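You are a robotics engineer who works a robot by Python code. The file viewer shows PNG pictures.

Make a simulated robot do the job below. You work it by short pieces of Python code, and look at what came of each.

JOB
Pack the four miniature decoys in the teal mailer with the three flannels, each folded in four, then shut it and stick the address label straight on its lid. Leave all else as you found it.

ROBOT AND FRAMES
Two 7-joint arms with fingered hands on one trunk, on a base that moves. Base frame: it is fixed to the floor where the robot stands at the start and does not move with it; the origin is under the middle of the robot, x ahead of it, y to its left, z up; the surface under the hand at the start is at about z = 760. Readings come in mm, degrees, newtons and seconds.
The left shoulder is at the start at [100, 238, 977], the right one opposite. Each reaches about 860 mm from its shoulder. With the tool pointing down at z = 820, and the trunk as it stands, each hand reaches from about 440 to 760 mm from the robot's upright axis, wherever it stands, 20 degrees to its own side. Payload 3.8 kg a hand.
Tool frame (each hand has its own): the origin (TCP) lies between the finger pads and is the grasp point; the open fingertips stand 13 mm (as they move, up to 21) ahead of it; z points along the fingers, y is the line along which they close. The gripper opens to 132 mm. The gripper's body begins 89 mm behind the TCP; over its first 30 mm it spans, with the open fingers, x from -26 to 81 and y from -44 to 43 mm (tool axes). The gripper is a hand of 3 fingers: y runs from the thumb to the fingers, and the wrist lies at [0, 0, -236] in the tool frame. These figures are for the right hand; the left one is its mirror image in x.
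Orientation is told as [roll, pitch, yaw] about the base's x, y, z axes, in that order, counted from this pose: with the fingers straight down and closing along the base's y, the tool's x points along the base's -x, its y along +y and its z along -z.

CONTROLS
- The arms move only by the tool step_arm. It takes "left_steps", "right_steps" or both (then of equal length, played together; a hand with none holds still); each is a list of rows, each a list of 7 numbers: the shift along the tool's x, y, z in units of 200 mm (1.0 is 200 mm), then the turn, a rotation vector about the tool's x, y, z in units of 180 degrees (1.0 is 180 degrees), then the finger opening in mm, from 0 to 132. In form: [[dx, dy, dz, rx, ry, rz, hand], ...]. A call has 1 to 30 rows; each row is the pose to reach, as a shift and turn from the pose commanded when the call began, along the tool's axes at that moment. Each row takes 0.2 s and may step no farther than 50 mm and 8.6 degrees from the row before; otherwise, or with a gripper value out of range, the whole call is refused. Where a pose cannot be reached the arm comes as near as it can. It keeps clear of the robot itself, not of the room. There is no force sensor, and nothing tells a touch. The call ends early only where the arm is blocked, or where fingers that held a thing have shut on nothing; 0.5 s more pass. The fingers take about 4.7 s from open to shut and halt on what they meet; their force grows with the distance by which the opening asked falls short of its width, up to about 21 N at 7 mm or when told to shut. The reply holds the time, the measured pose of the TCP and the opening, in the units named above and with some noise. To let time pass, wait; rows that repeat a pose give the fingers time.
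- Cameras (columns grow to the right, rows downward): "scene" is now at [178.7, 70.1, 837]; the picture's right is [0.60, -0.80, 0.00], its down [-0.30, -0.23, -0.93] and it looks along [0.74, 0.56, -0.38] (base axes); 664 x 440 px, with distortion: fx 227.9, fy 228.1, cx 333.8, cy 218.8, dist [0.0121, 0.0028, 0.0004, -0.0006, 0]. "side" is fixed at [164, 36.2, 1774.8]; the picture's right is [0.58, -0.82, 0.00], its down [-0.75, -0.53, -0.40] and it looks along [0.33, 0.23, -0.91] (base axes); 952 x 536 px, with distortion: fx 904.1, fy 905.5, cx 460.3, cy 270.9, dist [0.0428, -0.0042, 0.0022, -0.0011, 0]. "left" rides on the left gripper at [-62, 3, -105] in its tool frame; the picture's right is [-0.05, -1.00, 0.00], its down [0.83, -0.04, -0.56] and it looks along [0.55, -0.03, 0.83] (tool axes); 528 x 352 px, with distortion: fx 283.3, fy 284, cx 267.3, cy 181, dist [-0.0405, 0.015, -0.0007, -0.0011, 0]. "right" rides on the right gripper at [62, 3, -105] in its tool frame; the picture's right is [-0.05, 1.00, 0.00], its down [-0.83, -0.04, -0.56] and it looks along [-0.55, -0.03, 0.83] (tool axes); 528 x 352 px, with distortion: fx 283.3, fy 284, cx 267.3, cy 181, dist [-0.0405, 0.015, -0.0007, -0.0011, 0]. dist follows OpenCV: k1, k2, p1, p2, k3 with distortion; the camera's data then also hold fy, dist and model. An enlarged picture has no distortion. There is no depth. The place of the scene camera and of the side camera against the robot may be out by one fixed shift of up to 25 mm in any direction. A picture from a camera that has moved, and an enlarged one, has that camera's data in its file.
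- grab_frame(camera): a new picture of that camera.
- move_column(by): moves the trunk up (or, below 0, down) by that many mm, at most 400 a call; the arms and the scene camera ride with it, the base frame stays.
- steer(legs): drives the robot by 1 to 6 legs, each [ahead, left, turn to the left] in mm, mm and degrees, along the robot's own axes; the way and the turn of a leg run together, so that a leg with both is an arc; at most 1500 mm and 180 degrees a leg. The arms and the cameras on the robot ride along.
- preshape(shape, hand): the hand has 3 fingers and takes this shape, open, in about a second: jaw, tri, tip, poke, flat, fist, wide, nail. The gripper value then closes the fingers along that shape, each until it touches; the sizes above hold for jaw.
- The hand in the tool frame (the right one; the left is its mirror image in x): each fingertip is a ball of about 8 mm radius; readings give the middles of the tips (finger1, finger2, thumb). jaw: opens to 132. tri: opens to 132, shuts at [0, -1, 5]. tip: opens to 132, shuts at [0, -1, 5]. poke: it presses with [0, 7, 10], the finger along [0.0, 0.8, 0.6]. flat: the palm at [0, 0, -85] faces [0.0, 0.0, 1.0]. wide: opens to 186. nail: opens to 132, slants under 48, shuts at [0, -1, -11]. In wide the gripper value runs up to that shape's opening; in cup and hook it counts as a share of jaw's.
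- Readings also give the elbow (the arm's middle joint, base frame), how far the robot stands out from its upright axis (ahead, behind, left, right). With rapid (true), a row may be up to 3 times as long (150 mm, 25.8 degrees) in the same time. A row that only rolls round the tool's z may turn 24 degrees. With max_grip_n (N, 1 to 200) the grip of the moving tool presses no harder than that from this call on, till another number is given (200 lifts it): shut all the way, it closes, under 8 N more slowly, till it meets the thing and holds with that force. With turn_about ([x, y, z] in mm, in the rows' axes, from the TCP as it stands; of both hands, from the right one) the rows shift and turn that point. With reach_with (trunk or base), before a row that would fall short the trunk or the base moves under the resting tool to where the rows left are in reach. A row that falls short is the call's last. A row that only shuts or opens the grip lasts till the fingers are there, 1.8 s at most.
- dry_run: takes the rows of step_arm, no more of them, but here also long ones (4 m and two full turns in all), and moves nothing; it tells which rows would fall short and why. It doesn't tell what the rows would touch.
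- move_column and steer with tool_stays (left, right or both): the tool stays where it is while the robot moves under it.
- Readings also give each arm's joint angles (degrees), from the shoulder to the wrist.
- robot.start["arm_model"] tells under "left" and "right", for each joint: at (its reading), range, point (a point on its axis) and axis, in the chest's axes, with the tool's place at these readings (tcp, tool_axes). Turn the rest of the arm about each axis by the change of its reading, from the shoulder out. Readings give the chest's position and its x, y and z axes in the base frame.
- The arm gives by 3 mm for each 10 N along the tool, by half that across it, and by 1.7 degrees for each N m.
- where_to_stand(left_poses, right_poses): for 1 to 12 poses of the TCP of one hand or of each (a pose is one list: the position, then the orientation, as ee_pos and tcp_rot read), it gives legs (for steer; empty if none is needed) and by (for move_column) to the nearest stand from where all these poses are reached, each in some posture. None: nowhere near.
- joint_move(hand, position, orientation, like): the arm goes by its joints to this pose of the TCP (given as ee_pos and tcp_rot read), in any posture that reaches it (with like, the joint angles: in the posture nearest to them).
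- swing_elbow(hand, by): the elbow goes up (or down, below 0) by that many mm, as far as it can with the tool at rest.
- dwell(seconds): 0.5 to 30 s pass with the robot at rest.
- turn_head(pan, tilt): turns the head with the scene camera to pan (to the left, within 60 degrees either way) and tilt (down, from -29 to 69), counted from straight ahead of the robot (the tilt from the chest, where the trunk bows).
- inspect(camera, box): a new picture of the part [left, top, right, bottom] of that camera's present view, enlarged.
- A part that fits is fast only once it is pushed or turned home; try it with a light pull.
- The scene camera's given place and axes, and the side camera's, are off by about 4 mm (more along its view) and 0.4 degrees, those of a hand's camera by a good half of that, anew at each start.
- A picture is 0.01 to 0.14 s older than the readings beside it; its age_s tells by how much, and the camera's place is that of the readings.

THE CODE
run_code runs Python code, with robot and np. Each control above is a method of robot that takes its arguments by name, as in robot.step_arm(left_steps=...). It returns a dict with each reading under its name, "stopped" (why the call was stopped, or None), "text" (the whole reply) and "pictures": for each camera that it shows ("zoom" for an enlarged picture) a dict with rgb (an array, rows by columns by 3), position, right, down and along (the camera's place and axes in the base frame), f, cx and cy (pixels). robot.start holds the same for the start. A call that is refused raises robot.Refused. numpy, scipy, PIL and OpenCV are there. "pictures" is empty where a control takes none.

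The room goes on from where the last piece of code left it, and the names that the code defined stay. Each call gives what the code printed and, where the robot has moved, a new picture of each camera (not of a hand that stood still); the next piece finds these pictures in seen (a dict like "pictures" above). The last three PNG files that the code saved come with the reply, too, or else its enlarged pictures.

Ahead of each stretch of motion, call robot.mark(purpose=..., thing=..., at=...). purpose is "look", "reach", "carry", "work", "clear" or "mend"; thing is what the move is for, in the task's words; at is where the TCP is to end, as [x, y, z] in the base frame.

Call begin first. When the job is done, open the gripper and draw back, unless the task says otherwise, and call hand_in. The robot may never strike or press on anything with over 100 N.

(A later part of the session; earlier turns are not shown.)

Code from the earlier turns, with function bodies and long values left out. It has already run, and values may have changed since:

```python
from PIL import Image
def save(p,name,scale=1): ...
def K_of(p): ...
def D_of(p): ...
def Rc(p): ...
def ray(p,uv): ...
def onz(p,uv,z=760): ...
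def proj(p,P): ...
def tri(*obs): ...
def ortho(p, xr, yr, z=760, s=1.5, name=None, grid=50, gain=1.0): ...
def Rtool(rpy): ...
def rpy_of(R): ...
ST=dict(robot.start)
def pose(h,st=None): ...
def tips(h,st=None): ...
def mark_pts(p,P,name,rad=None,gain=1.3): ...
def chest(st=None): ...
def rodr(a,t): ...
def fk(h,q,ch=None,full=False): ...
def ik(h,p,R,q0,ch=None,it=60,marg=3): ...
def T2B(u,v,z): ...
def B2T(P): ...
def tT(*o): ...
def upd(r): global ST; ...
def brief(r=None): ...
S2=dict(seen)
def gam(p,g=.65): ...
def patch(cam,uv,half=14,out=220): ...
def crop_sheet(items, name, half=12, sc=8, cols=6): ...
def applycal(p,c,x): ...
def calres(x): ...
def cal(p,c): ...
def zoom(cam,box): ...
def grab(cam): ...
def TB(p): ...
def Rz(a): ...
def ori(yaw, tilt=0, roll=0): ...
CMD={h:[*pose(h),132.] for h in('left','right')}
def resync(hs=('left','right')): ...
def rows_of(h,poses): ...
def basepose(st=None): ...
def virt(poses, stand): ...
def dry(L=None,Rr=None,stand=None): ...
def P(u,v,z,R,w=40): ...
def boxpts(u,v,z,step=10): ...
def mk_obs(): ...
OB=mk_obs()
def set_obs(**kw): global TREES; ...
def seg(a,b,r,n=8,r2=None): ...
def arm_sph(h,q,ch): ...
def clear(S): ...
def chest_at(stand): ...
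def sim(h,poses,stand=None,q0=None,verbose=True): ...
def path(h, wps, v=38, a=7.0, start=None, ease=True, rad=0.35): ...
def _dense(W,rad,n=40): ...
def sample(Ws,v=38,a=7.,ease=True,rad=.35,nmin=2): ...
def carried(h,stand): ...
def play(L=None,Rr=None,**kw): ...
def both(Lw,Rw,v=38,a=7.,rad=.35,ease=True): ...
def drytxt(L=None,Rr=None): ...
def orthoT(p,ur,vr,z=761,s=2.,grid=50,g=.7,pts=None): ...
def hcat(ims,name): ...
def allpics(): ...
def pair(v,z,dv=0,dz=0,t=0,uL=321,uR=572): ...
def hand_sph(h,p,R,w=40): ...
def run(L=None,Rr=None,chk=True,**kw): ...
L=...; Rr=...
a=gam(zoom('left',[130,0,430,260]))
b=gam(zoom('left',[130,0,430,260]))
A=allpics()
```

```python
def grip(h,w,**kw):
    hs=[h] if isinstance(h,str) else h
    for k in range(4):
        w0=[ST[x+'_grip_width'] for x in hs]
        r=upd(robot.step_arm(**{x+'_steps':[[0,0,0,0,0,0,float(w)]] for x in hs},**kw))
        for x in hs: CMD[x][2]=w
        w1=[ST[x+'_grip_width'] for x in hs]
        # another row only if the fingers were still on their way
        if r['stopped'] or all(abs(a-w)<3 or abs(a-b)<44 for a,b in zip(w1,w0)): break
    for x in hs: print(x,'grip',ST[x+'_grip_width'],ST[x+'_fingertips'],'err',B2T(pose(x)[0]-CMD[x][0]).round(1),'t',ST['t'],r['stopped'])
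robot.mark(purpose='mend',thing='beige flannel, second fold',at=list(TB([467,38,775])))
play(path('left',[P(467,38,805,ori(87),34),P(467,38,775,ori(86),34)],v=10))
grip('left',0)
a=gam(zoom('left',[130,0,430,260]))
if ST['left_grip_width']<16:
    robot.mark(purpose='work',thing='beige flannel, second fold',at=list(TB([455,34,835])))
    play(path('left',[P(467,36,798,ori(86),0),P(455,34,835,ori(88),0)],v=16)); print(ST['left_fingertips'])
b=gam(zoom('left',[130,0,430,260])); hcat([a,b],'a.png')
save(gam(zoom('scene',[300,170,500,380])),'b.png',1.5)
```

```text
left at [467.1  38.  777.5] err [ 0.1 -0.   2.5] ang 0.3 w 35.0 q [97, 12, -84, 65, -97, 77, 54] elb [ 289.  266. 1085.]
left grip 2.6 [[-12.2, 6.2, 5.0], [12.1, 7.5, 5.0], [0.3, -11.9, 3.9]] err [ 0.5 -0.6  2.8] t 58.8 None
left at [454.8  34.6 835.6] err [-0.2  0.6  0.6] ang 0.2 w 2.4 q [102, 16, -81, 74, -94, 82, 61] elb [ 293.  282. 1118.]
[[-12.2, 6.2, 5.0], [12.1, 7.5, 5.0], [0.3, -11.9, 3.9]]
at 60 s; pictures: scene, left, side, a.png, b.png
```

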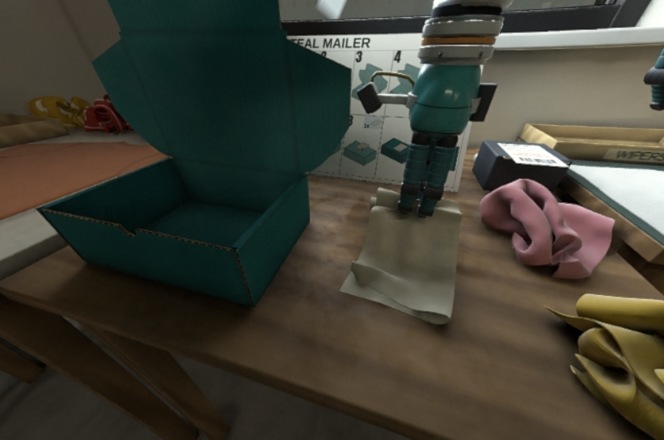

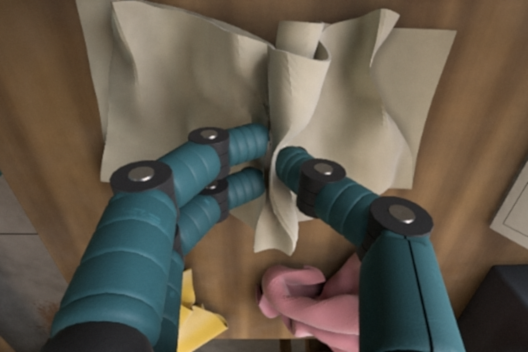

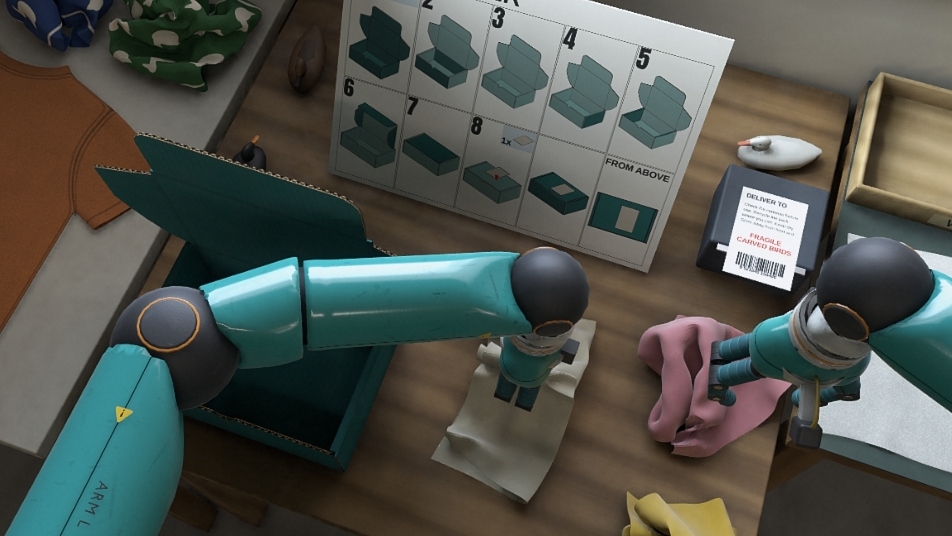

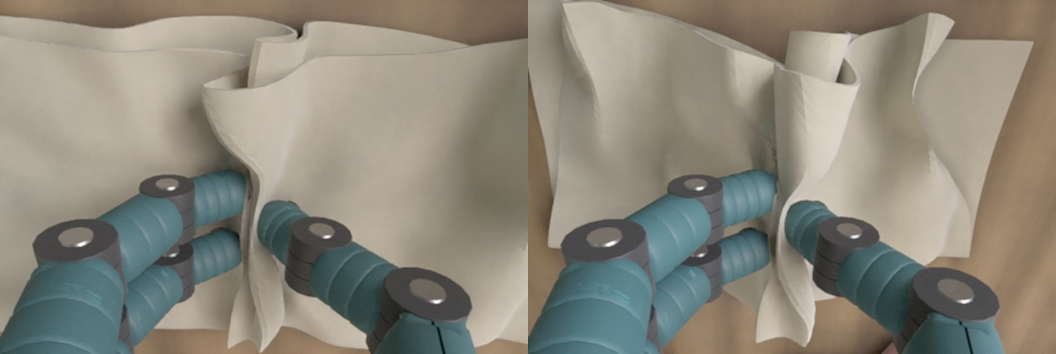

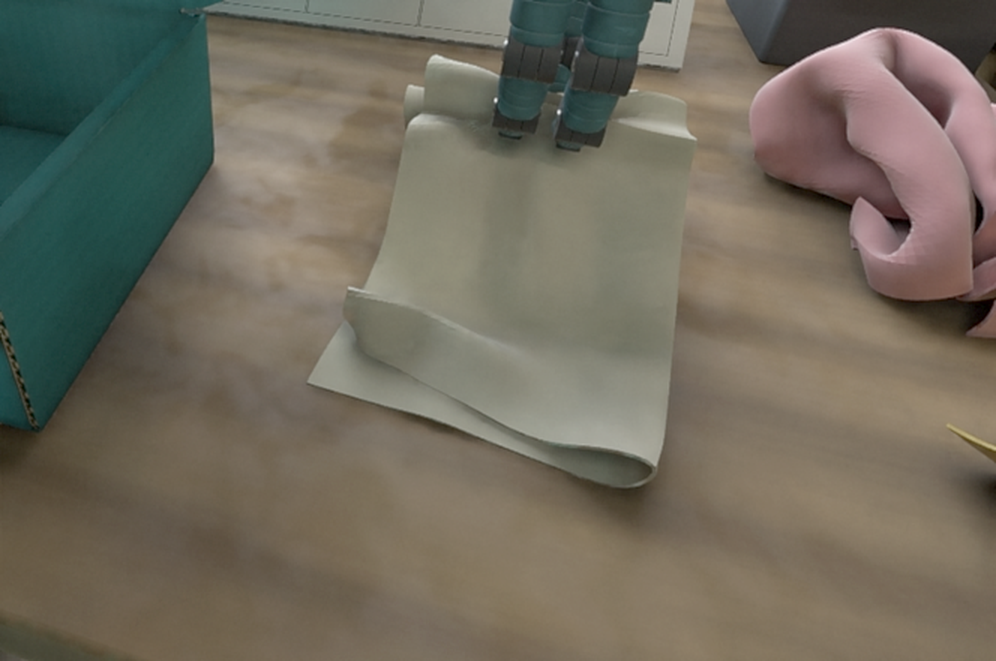

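```python
robot.mark(purpose='carry',thing='beige flannel',at=list(TB([390,150,1010])))
L=path('left',[P(440,34,920,ori(95),0),P(400,70,995,ori(135),0),P(390,150,1010,ori(170),0)],v=28,a=6,rad=.45)
run(L)
save(gam(zoom('scene',[130,0,430,300])),'b.png',1.5)
```

```text
left ikerr 0.2 head 234 qend [111.  44. -71. 102. -78.  94. 146.] {'hlid': (20, 0)}
left at [ 389.3  149.6 1010. ] err [-0.7 -0.4  0. ] ang 0.0 w 2.4 q [111, 44, -71, 103, -78, 94, 146] elb [ 244.  410. 1221.]
at 64 s; pictures: scene, left, side, b.png
```

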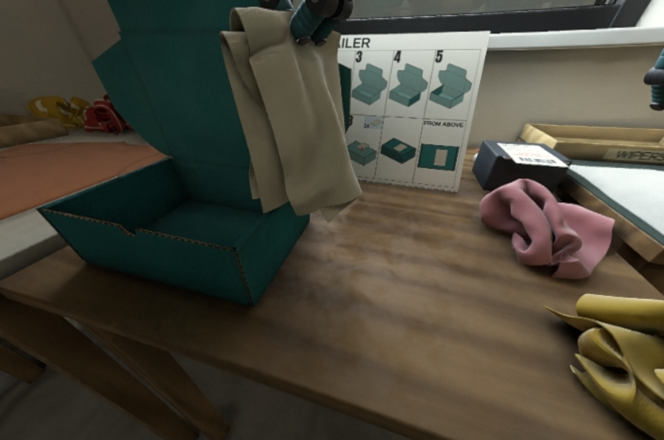

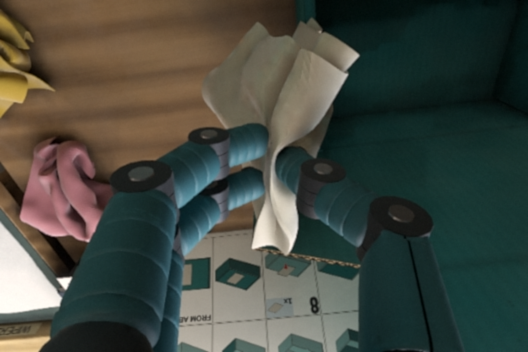

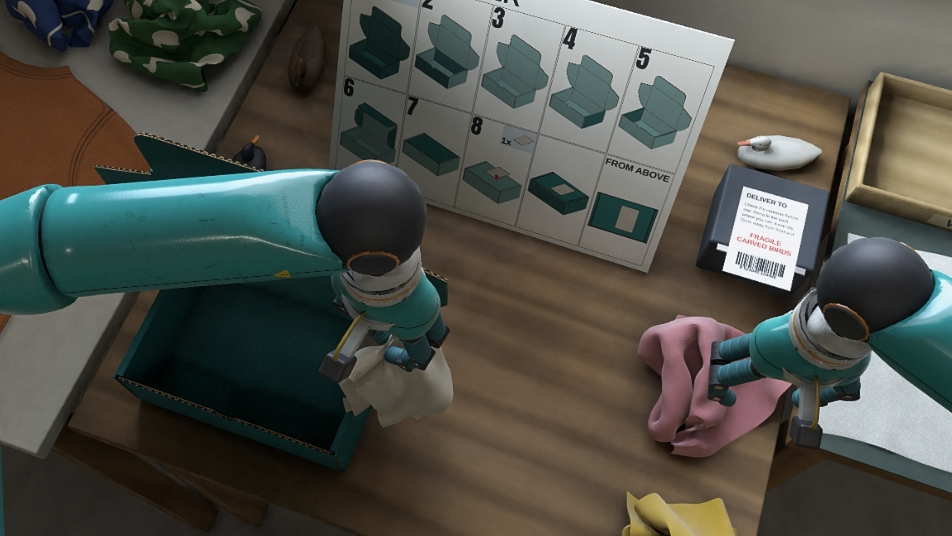

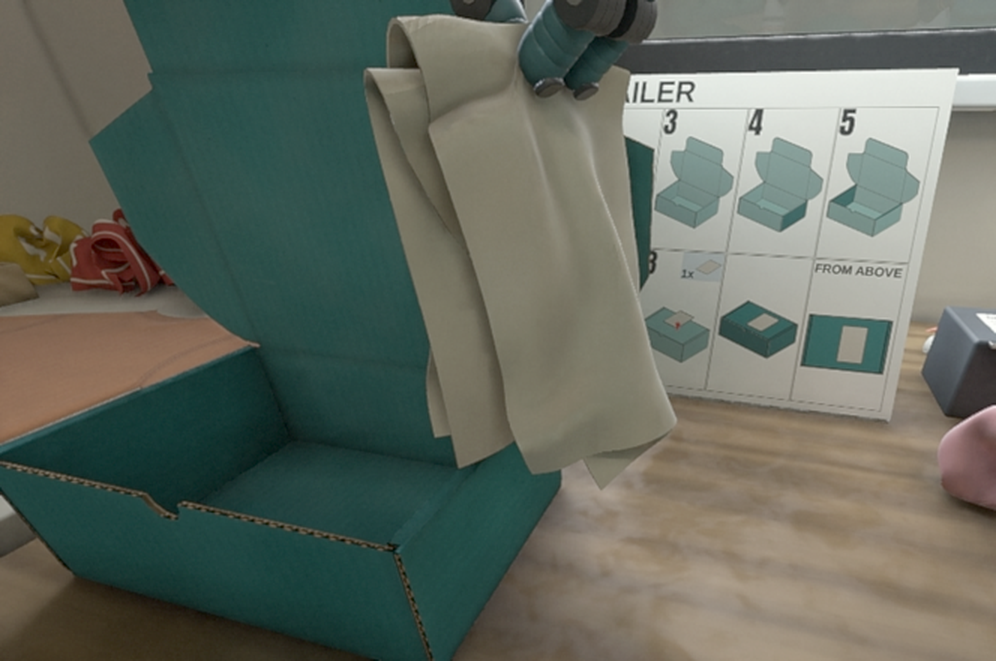

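```python
L=path('left',[P(400,135,945,ori(178),0),P(406,230,890,ori(180,0,8),0),P(406,310,835,ori(180,0,18),0),P(406,347,790,ori(180,0,20),0)],v=22,a=5,rad=.45)
print(len(L),B2T(L[-1][1][:,2]).round(2)); sim('left',L)
S=hand_sph('left',*L[-1][:2],0); print(B2T(S[:,:3])[:,2].min(), (B2T(S[:,:3])[:,2]-S[:,3]).min())
S=hand_sph('left',TB([406,357,795]),L[-1][1],30); print(clear(S))
```

```text
16 [-0.   -0.34 -0.94]
left ikerr 0.2 head 223 qend [ 77.  63. -71.  87. -78.  67. 108.] {'hbox': (18, 15), 'hlid': (18, 8), 'alid': (30, 14)}
782.3943656778023 774.3943656778023
{'box': 4.9325372711969315, 'lid': 18.05241286115849, 'card': 229.6423542768959, 'pink': 392.82296119078705, 'yellow': 409.0010805008925, 'printer': 511.07406510978853}
at 64 s; pictures: none, as the robot has not moved
```

```python
robot.mark(purpose='carry',thing='beige flannel',at=list(TB([406,347,790])))
run(L)
save(gam(zoom('left',[100,0,430,300]),.5),'a.png',2)
save(gam(zoom('side',[100,220,420,480]),.5),'b.png',1)
```

```text
left ikerr 0.2 head 223 qend [ 77.  63. -71.  87. -78.  67. 108.] {'hbox': (18, 15), 'hlid': (18, 8), 'alid': (30, 14)}
left at [406.1 347.1 790.5] err [0.1 0.1 0.5] ang 0.3 w 1.9 q [76, 63, -71, 87, -78, 67, 108] elb [ 133.  519. 1096.]
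at 68 s; pictures: scene, left, side, a.png, b.png
```

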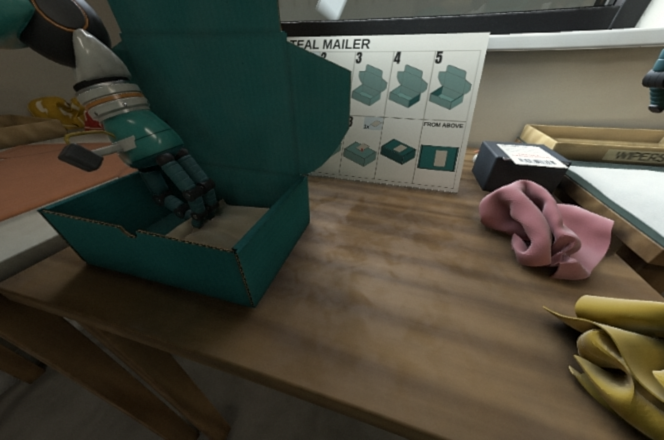

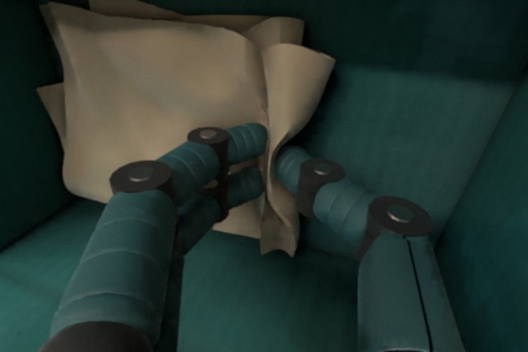

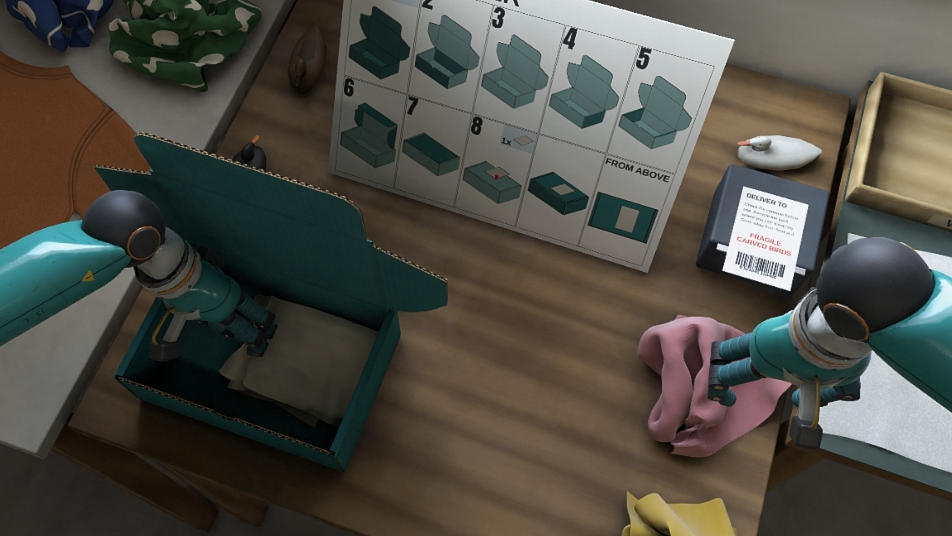

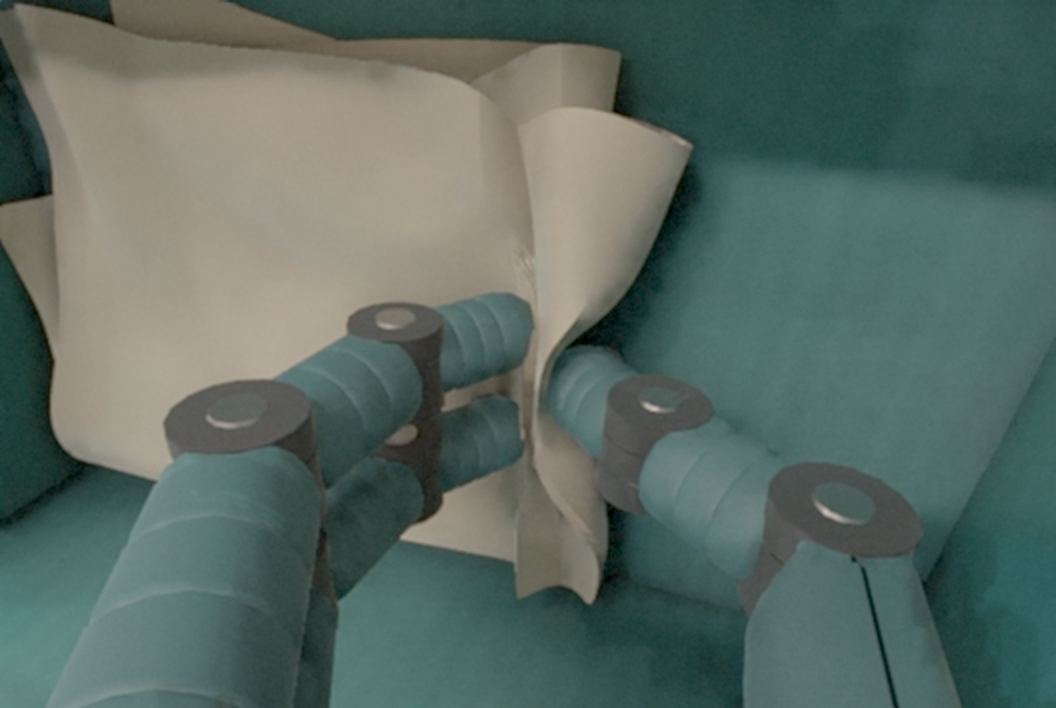

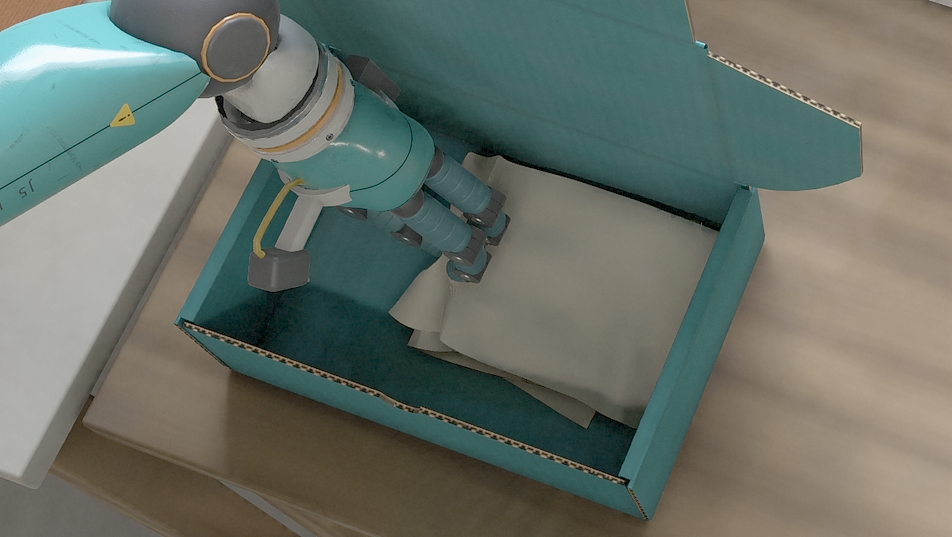

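```python
A=allpics()
save(gam(A['left'],.5),'a.png',2)
zs=zoom('side',[290,300,420,460]); save(gam(zs,.5),'b.png',1)
zc=zoom('scene',[150,170,330,280]); save(gam(zc,.5),'c.png',1.3)
print(tT((A['side'],(316,428)),(A['left'],(150,-3))))
for uv in [(38,88),(40,5),(63,150),(70,195)]: print(uv,[B2T(onz(A['left'],uv,z)).round(0) for z in (765,780,795)])
```

```text
(array([345., 249., 731.]), [0.6, 0.6])
(38, 88) [array([401., 173., 765.]), array([394., 198., 780.]), array([387., 222., 795.])]
(40, 5) [array([352., 202., 765.]), array([350., 223., 780.]), array([349., 244., 795.])]
(63, 150) [array([448., 174., 765.]), array([435., 198., 780.]), array([423., 223., 795.])]
(70, 195) [array([495., 160., 765.]), array([477., 186., 780.]), array([459., 212., 795.])]
at 68 s; pictures: a.png, b.png, c.png
```

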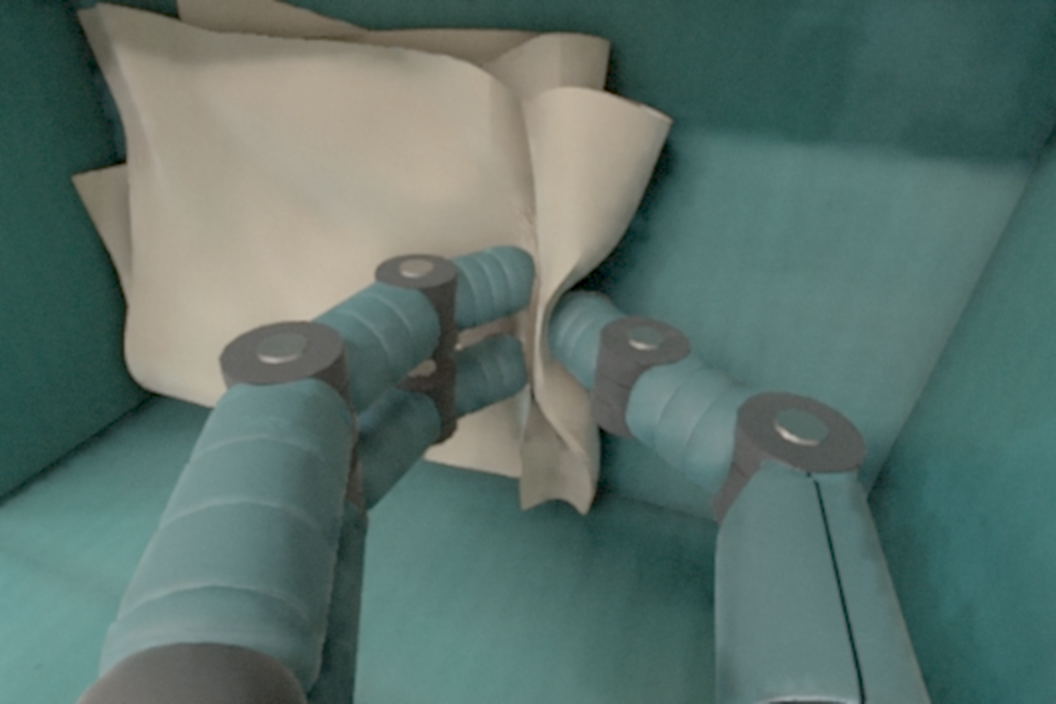

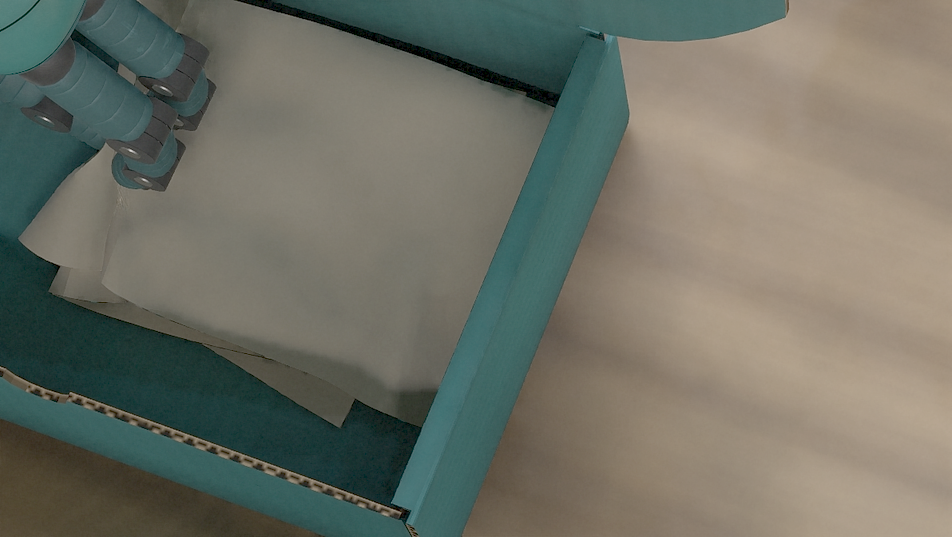

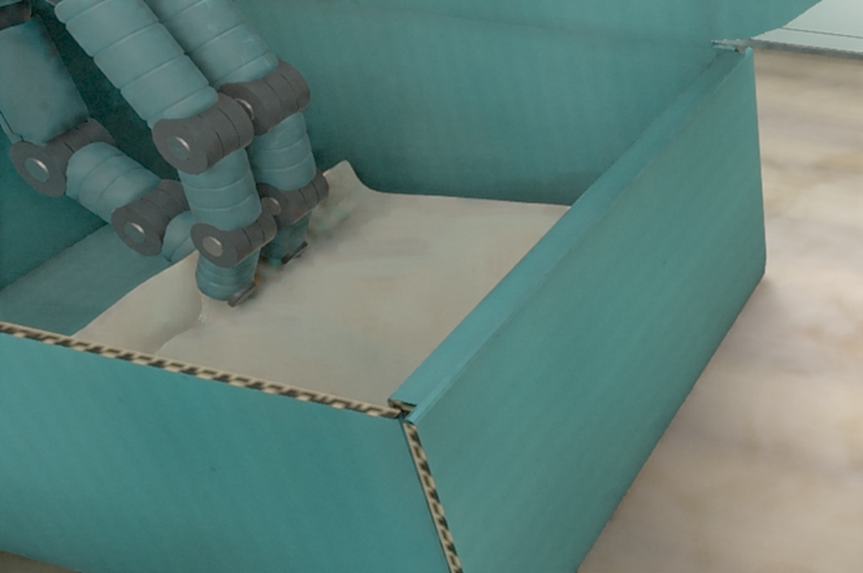

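```python
p,R=pose('left')
for nm,a,b in [('thumb PIP',(35/1.3,165/1.3),(400,213)),('thumb DIP',(135/1.3,238/1.3),(322,168.5)),('f PIP',(177/1.3,150/1.3),(141,174)),('f DIP',(213/1.3,245/1.3),(208,134))]:
    X,e=tri((zc,a),(A['left'],b)); print(nm,(R.T@(X-p)).round(1),B2T(X).round(0),e)
for uv in[(437,245),(75,198)]: print(B2T(onz(A['left'],uv,763)).round(0))
hcat([orthoT(A['side'],(280,500),(170,470),z=z,s=3,g=.45) for z in(844,)]+[orthoT(S2['side'] and cal(S2['side'],'side'),(280,500),(170,470),z=844,s=3,g=.45)],'a.png')
```

```text
thumb PIP [-10.8 -42.1 -39.3] [395. 400. 813.] [0.6, 0.6]
thumb DIP [ -9.6 -22.6 -10. ] [397. 372. 792.] [2.0, 2.0]
f PIP [-20.8  37.1 -37.1] [385. 325. 838.] [1.7, 1.7]
f DIP [-19.9  23.   -6.7] [386. 328. 805.] [1.3, 1.3]
[446. 435. 763.]
[500. 162. 763.]
at 68 s; pictures: a.png
```

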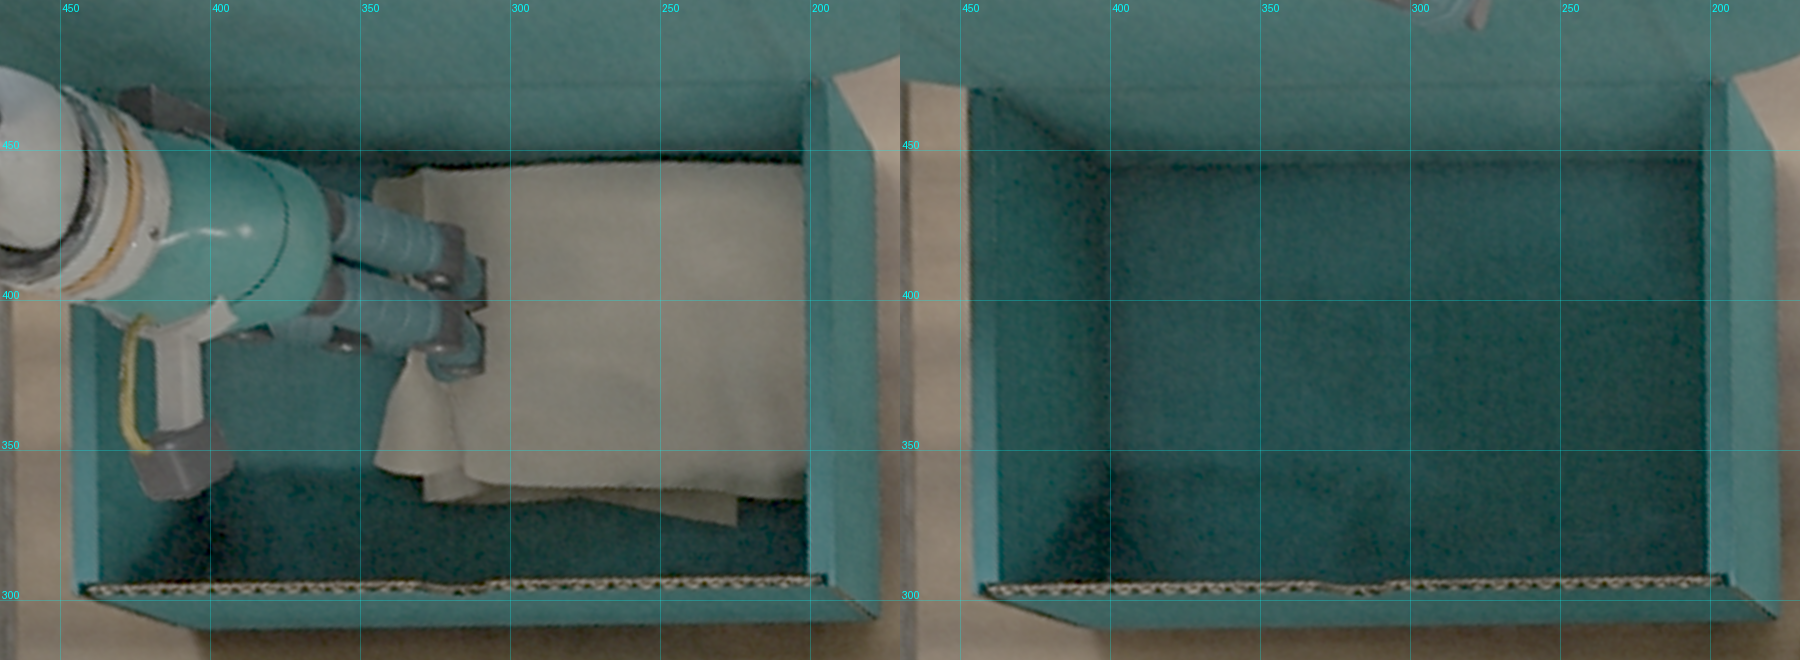

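```python
play(path('left',[P(404,367,786,ori(180,0,12),0)],v=10,a=3))
robot.mark(purpose='clear',thing='beige flannel',at=list(TB([390,340,900])))
grip('left',22)
L=path('left',[P(404,371,815,ori(180,0,8),22),P(398,360,880,ori(178,0,0),22),P(380,300,930,ori(165,0,0),40)],v=26,a=6)
run(L)
save(gam(zoom('left',[100,0,430,300]),.5),'a.png',2)
save(gam(zoom('side',[100,220,420,480]),.5),'b.png',1)
```

```text
left at [404.2 367.  786.6] err [0.2 0.  0.6] ang 0.3 w 2.1 q [79, 63, -74, 89, -85, 68, 113] elb [ 137.  519. 1105.]
left grip 22.2 [[-11.8, 16.9, 5.0], [12.5, 18.3, 4.4], [-0.1, -16.5, 3.1]] err [-0.1 -0.   0.1] t 70.4 None
left ikerr 0.1 head 314 qend [ 97.  64. -73. 108. -86.  87. 124.] {'hbox': (-1, 0), 'hlid': (20, 0), 'alid': (32, 0)}
left at [380.  299.5 930.5] err [-0.  -0.5  0.5] ang 0.3 w 38.6 q [97, 64, -73, 109, -86, 86, 124] elb [ 163.  505. 1183.]
at 73 s; pictures: scene, left, side, a.png, b.png
```

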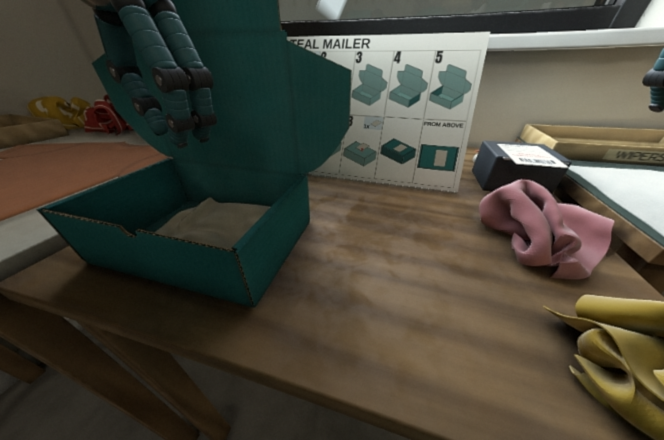

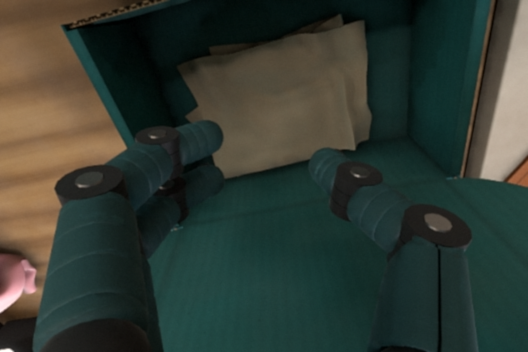

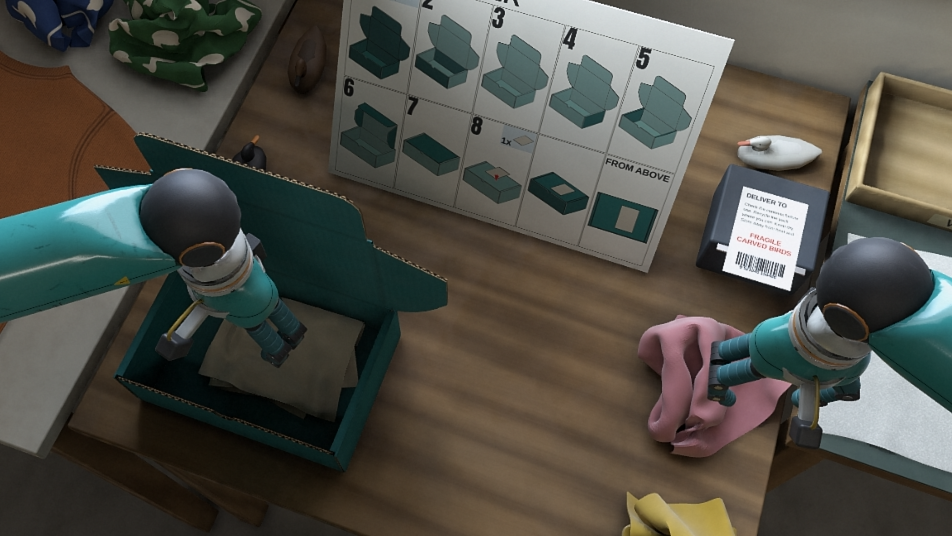

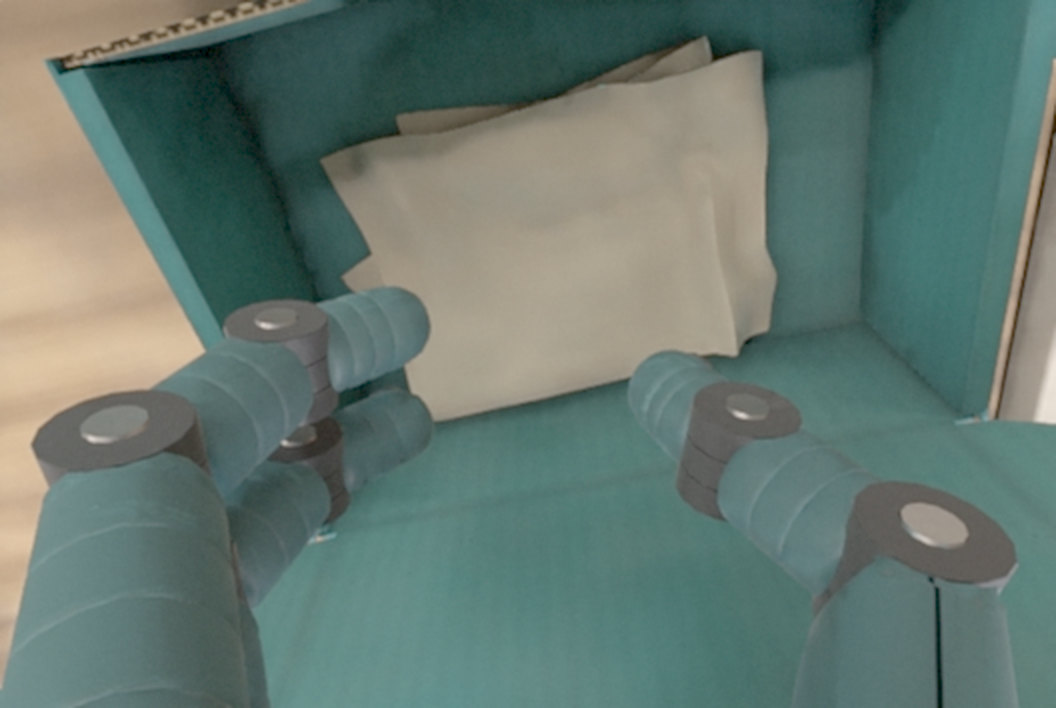

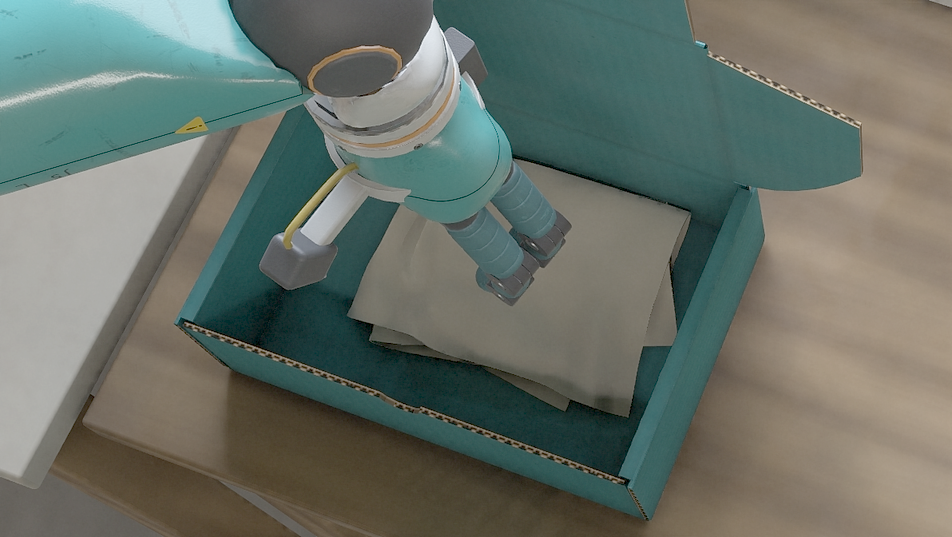

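```python
def stretch(im,lo=1,hi=99.5):
    a=np.asarray(im).astype(float); l,h=np.percentile(a[a>8],[lo,hi]); return (np.clip((a-l)/(h-l),0,1)*255).astype(np.uint8)
def zavg(cam,box,n=3):
    zs=[zoom(cam,box) for i in range(n)]; z=zs[0]; z['rgb']=np.mean([q['rgb'] for q in zs],0).round().astype(np.uint8); return z
zs=zavg('side',[180,280,400,440]); zl=zavg('left',[150,0,400,190])
hcat([stretch(orthoT(zs,(300,480),(195,440),z=768,s=3.6,g=.5)),stretch(orthoT(zl,(300,480),(195,440),z=768,s=3.6,g=.5))],'a.png')
zp=zavg('side',[620,300,820,470]); save(gam(zp),'b.png')
zr=zavg('right',[180,20,380,210]); zq=zavg('scene',[470,165,630,290]); hcat([Image.fromarray(gam(zr)).resize((1056,704),Image.LANCZOS),Image.fromarray(gam(zq)).resize((996,661),Image.LANCZOS)],'c.png')
```

```text
at 73 s; pictures: a.png, b.png
```

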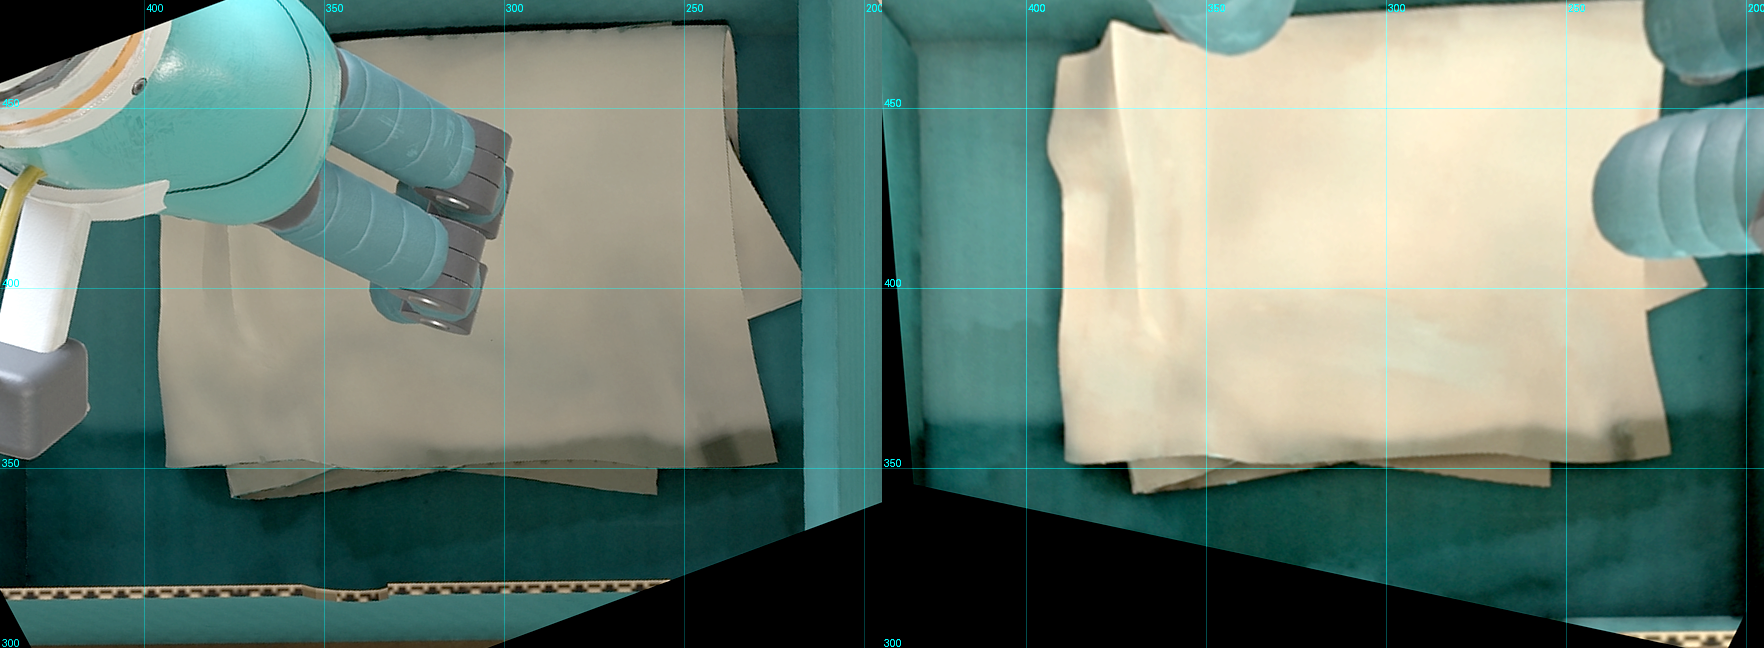

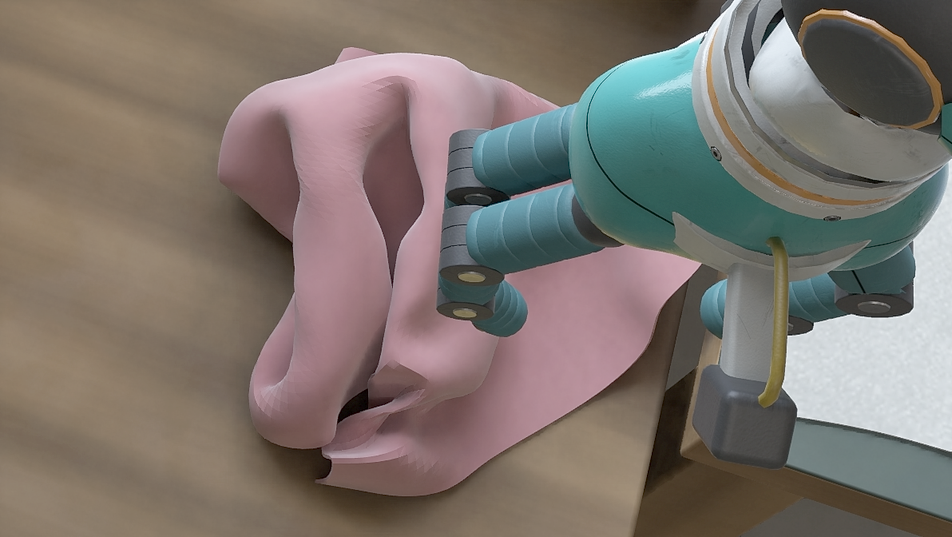

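```python
tc=dict(position=np.array([62,3,-105.]),right=np.array([-.05,1,0]),down=np.array([-.83,-.04,-.56]),along=np.array([-.55,-.03,.83]),f=283.3,fy=284,cx=267.3,cy=181,dist=[-.0405,.015,-.0007,-.0011,0])
pp,RR=pose('right'); q=grab('right'); tc.update(position=RR.T@(q['position']-pp),right=RR.T@q['right'],down=RR.T@q['down'],along=RR.T@q['along'])
def onx(uv,x):
    o,d=ray(tc,uv); return (o+d*(x-o[0])/d[0]).round(1)
for w,fp,fd,tp,td in[(132,(495,190),(460,136),(62,236),(80,181)),(50,(465,182),(394,133),(71,233),(159,174)),(34,(447,178),(373,133),(90,224),(174,173)),(3,(424,175),(350,131),(152,213),(238,171))]:
    print(w,'f PIP',onx(fp,21.5),'DIP',onx(fd,20),'t PIP',onx(tp,11),'DIP',onx(td,9.5))
```

```text
132 f PIP [ 21.5  57.  -51.1] DIP [ 20.   67.8 -17.9] t PIP [ 11.  -55.3 -50.5] DIP [  9.5 -67.8 -20.4]
50 f PIP [ 21.5  51.9 -47.2] DIP [ 20.   46.6 -13.5] t PIP [ 11.  -53.4 -49.4] DIP [  9.5 -39.  -17.7]
34 f PIP [ 21.5  48.3 -45.1] DIP [ 20.   39.3 -12.8] t PIP [ 11.  -49.8 -45.9] DIP [  9.5 -33.5 -17.5]
3 f PIP [ 21.5  43.1 -43.3] DIP [ 20.   31.7 -10.4] t PIP [ 11.  -33.  -41.9] DIP [  9.5  -9.7 -17.9]
at 73 s; pictures: none, as the robot has not moved
```

```python
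def hand_sph(h,p,R,w=40):
    sx=1 if h=='right' else -1; a=np.array; yt=w/2+8.5; yk=np.interp(w,[0,34,50,132],[41,49,53,57]); zk=np.interp(w,[0,50,132],[-41,-48,-51]); yd=np.interp(w,[0,34,50,132],[25,38,45,68]); zd=np.interp(w,[0,132],[-11,-19])
    L=[seg(a([0,0,-236.]),a([0,0,-160.]),38,4),seg(a([0,-14,-150.]),a([0,-14,-112.]),32,3),seg(a([0,14,-150.]),a([0,14,-112.]),32,3),
       seg(a([35.*sx,3,-150]),a([66.*sx,3,-110]),10,4,18),seg(a([-38.*sx,0,-140]),a([-38.*sx,0,-115]),12,2)]
    for x,sy in((12,1),(-12,1),(0,-1)):
        L+=[seg(a([x,sy*28,-95.]),a([x,sy*yk,zk]),11.5,6),seg(a([x,sy*yk,zk]),a([x,sy*yd,zd]),11.5,4,10),seg(a([x,sy*yd,zd]),a([x,sy*yt,5.]),10,4,8)]
    L=np.vstack(L); L[:,:3]=p+L[:,:3]@R.T; return L
OB['box']=np.vstack([boxpts((303,306),(192,446),(760,844),3),boxpts((472,475),(192,446),(760,844),3),boxpts((303,474),(192,201),(760,844),3),boxpts((303,474),(437,446),(760,844),3)]); set_obs()
def at(pt,tool_pt,R,w): return (TB(pt)-R@np.array(tool_pt,float),R,w)
Rm=ori(180,-5,-10); ft=[-12,63.5,5]
print(B2T(Rm[:,2]).round(2),B2T(np.array([Rm@np.array(x) for x in([-12,63.5,5],[12,63.5,5],[0,-63.5,5])])).round(1))
L=path('left',[at([403,240,860],ft,Rm,110),at([403,224,820],ft,Rm,110),at([403,223,788],ft,Rm,110)],v=13,a=4); print(len(L)); sim('left',L)
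```

```text
[ 0.09  0.17 -0.98] [[-10.6 -61.7 -16.9]
 [ 13.3 -61.7 -14.8]
 [ -0.5  63.4   6.1]]
12
left ikerr 0.3 head 304 qend [  91.   50.  -84.  102. -108.   81.  148.] {'hbox': (8, 11), 'hlid': (20, 7), 'alid': (43, 11)}
at 73 s; pictures: none, as the robot has not moved
```

```python
robot.mark(purpose='mend',thing='beige flannel, stray corner',at=list(L[-1][0]))
run(L); print(B2T(tips('left')).round(1))
zl=zavg('left',[0,30,200,230]); 
tp=tips('left'); mark_pts(zl,[tp[0],tp[0]-[0,0,21],tp[1]],'a.png',None,2)
hcat([stretch(orthoT(zl,(330,480),(190,300),z=767,s=4,g=.5,grid=10))],'b.png')
```

```text
left ikerr 0.3 head 304 qend [  91.   50.  -84.  102. -108.   81.  148.] {'hbox': (8, 11), 'hlid': (20, 7), 'alid': (43, 11)}
left at [413.4 284.8 805. ] err [-0.2  0.1  0.1] ang 0.1 w 110.9 q [90, 50, -84, 102, -108, 80, 148] elb [ 207.  464. 1119.]
[[402.7 223.3 787.4]
 [426.7 223.8 790.4]
 [412.6 348.1 811.5]]
at 75 s; pictures: scene, left, side, a.png, b.png
```

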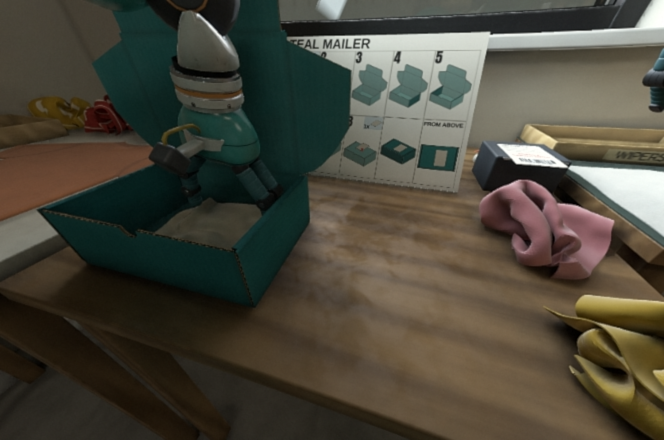

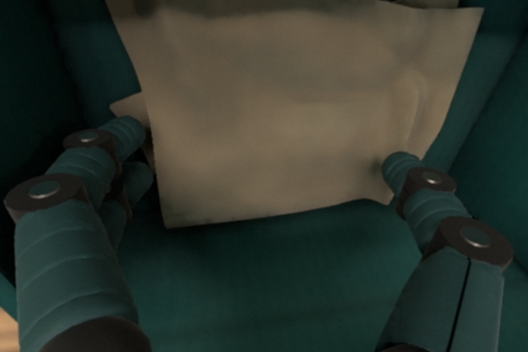

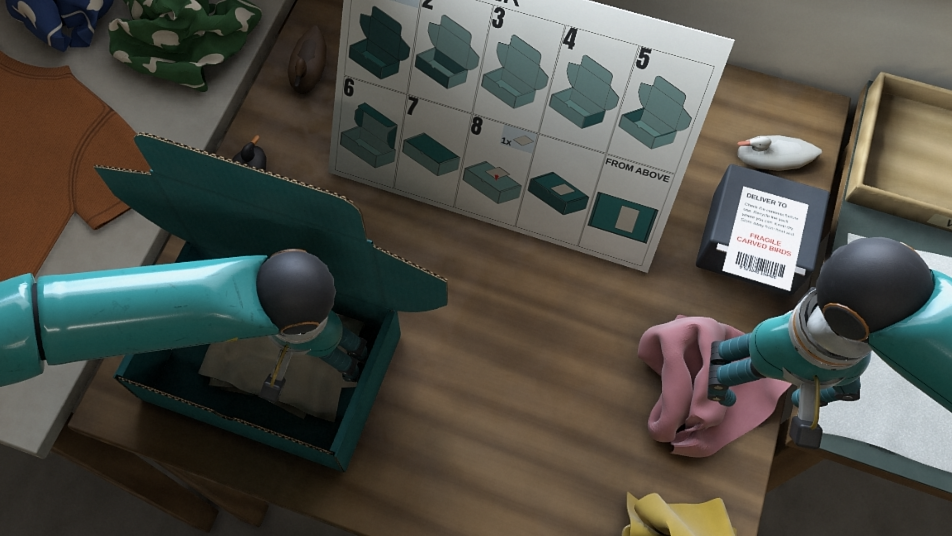

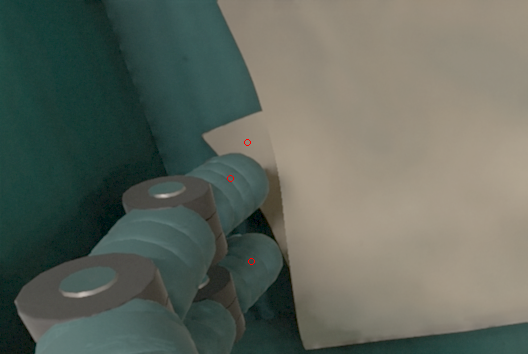

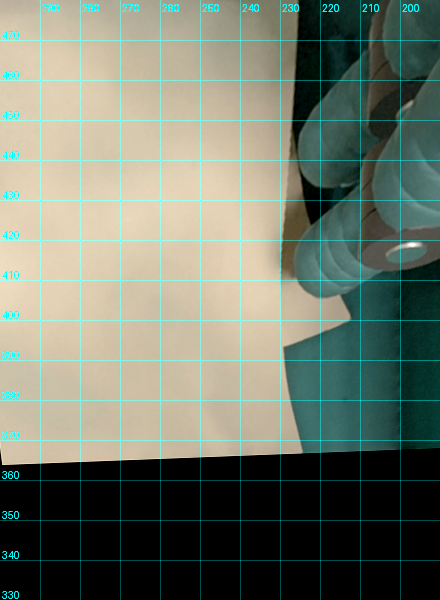

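```python
play(path('left',[at([403,223,773],ft,Rm,110)],v=10))
play(path('left',[at([361,219.5,773],ft,Rm,110)],v=12))
zl=zavg('left',[0,0,330,260]); save(gam(zl,.5),'a.png',2)
```

```text
left at [413.6 283.9 792.1] err [ 0.  -0.7  2.2] ang 0.6 w 109.8 q [89, 50, -84, 101, -109, 79, 148] elb [ 207.  463. 1111.]
left at [372.5 280.3 791.9] err [ 1.  -0.8  2. ] ang 0.7 w 110.6 q [89, 53, -86, 111, -111, 79, 155] elb [ 194.  479. 1115.]
at 78 s; pictures: scene, left, side, a.png
```

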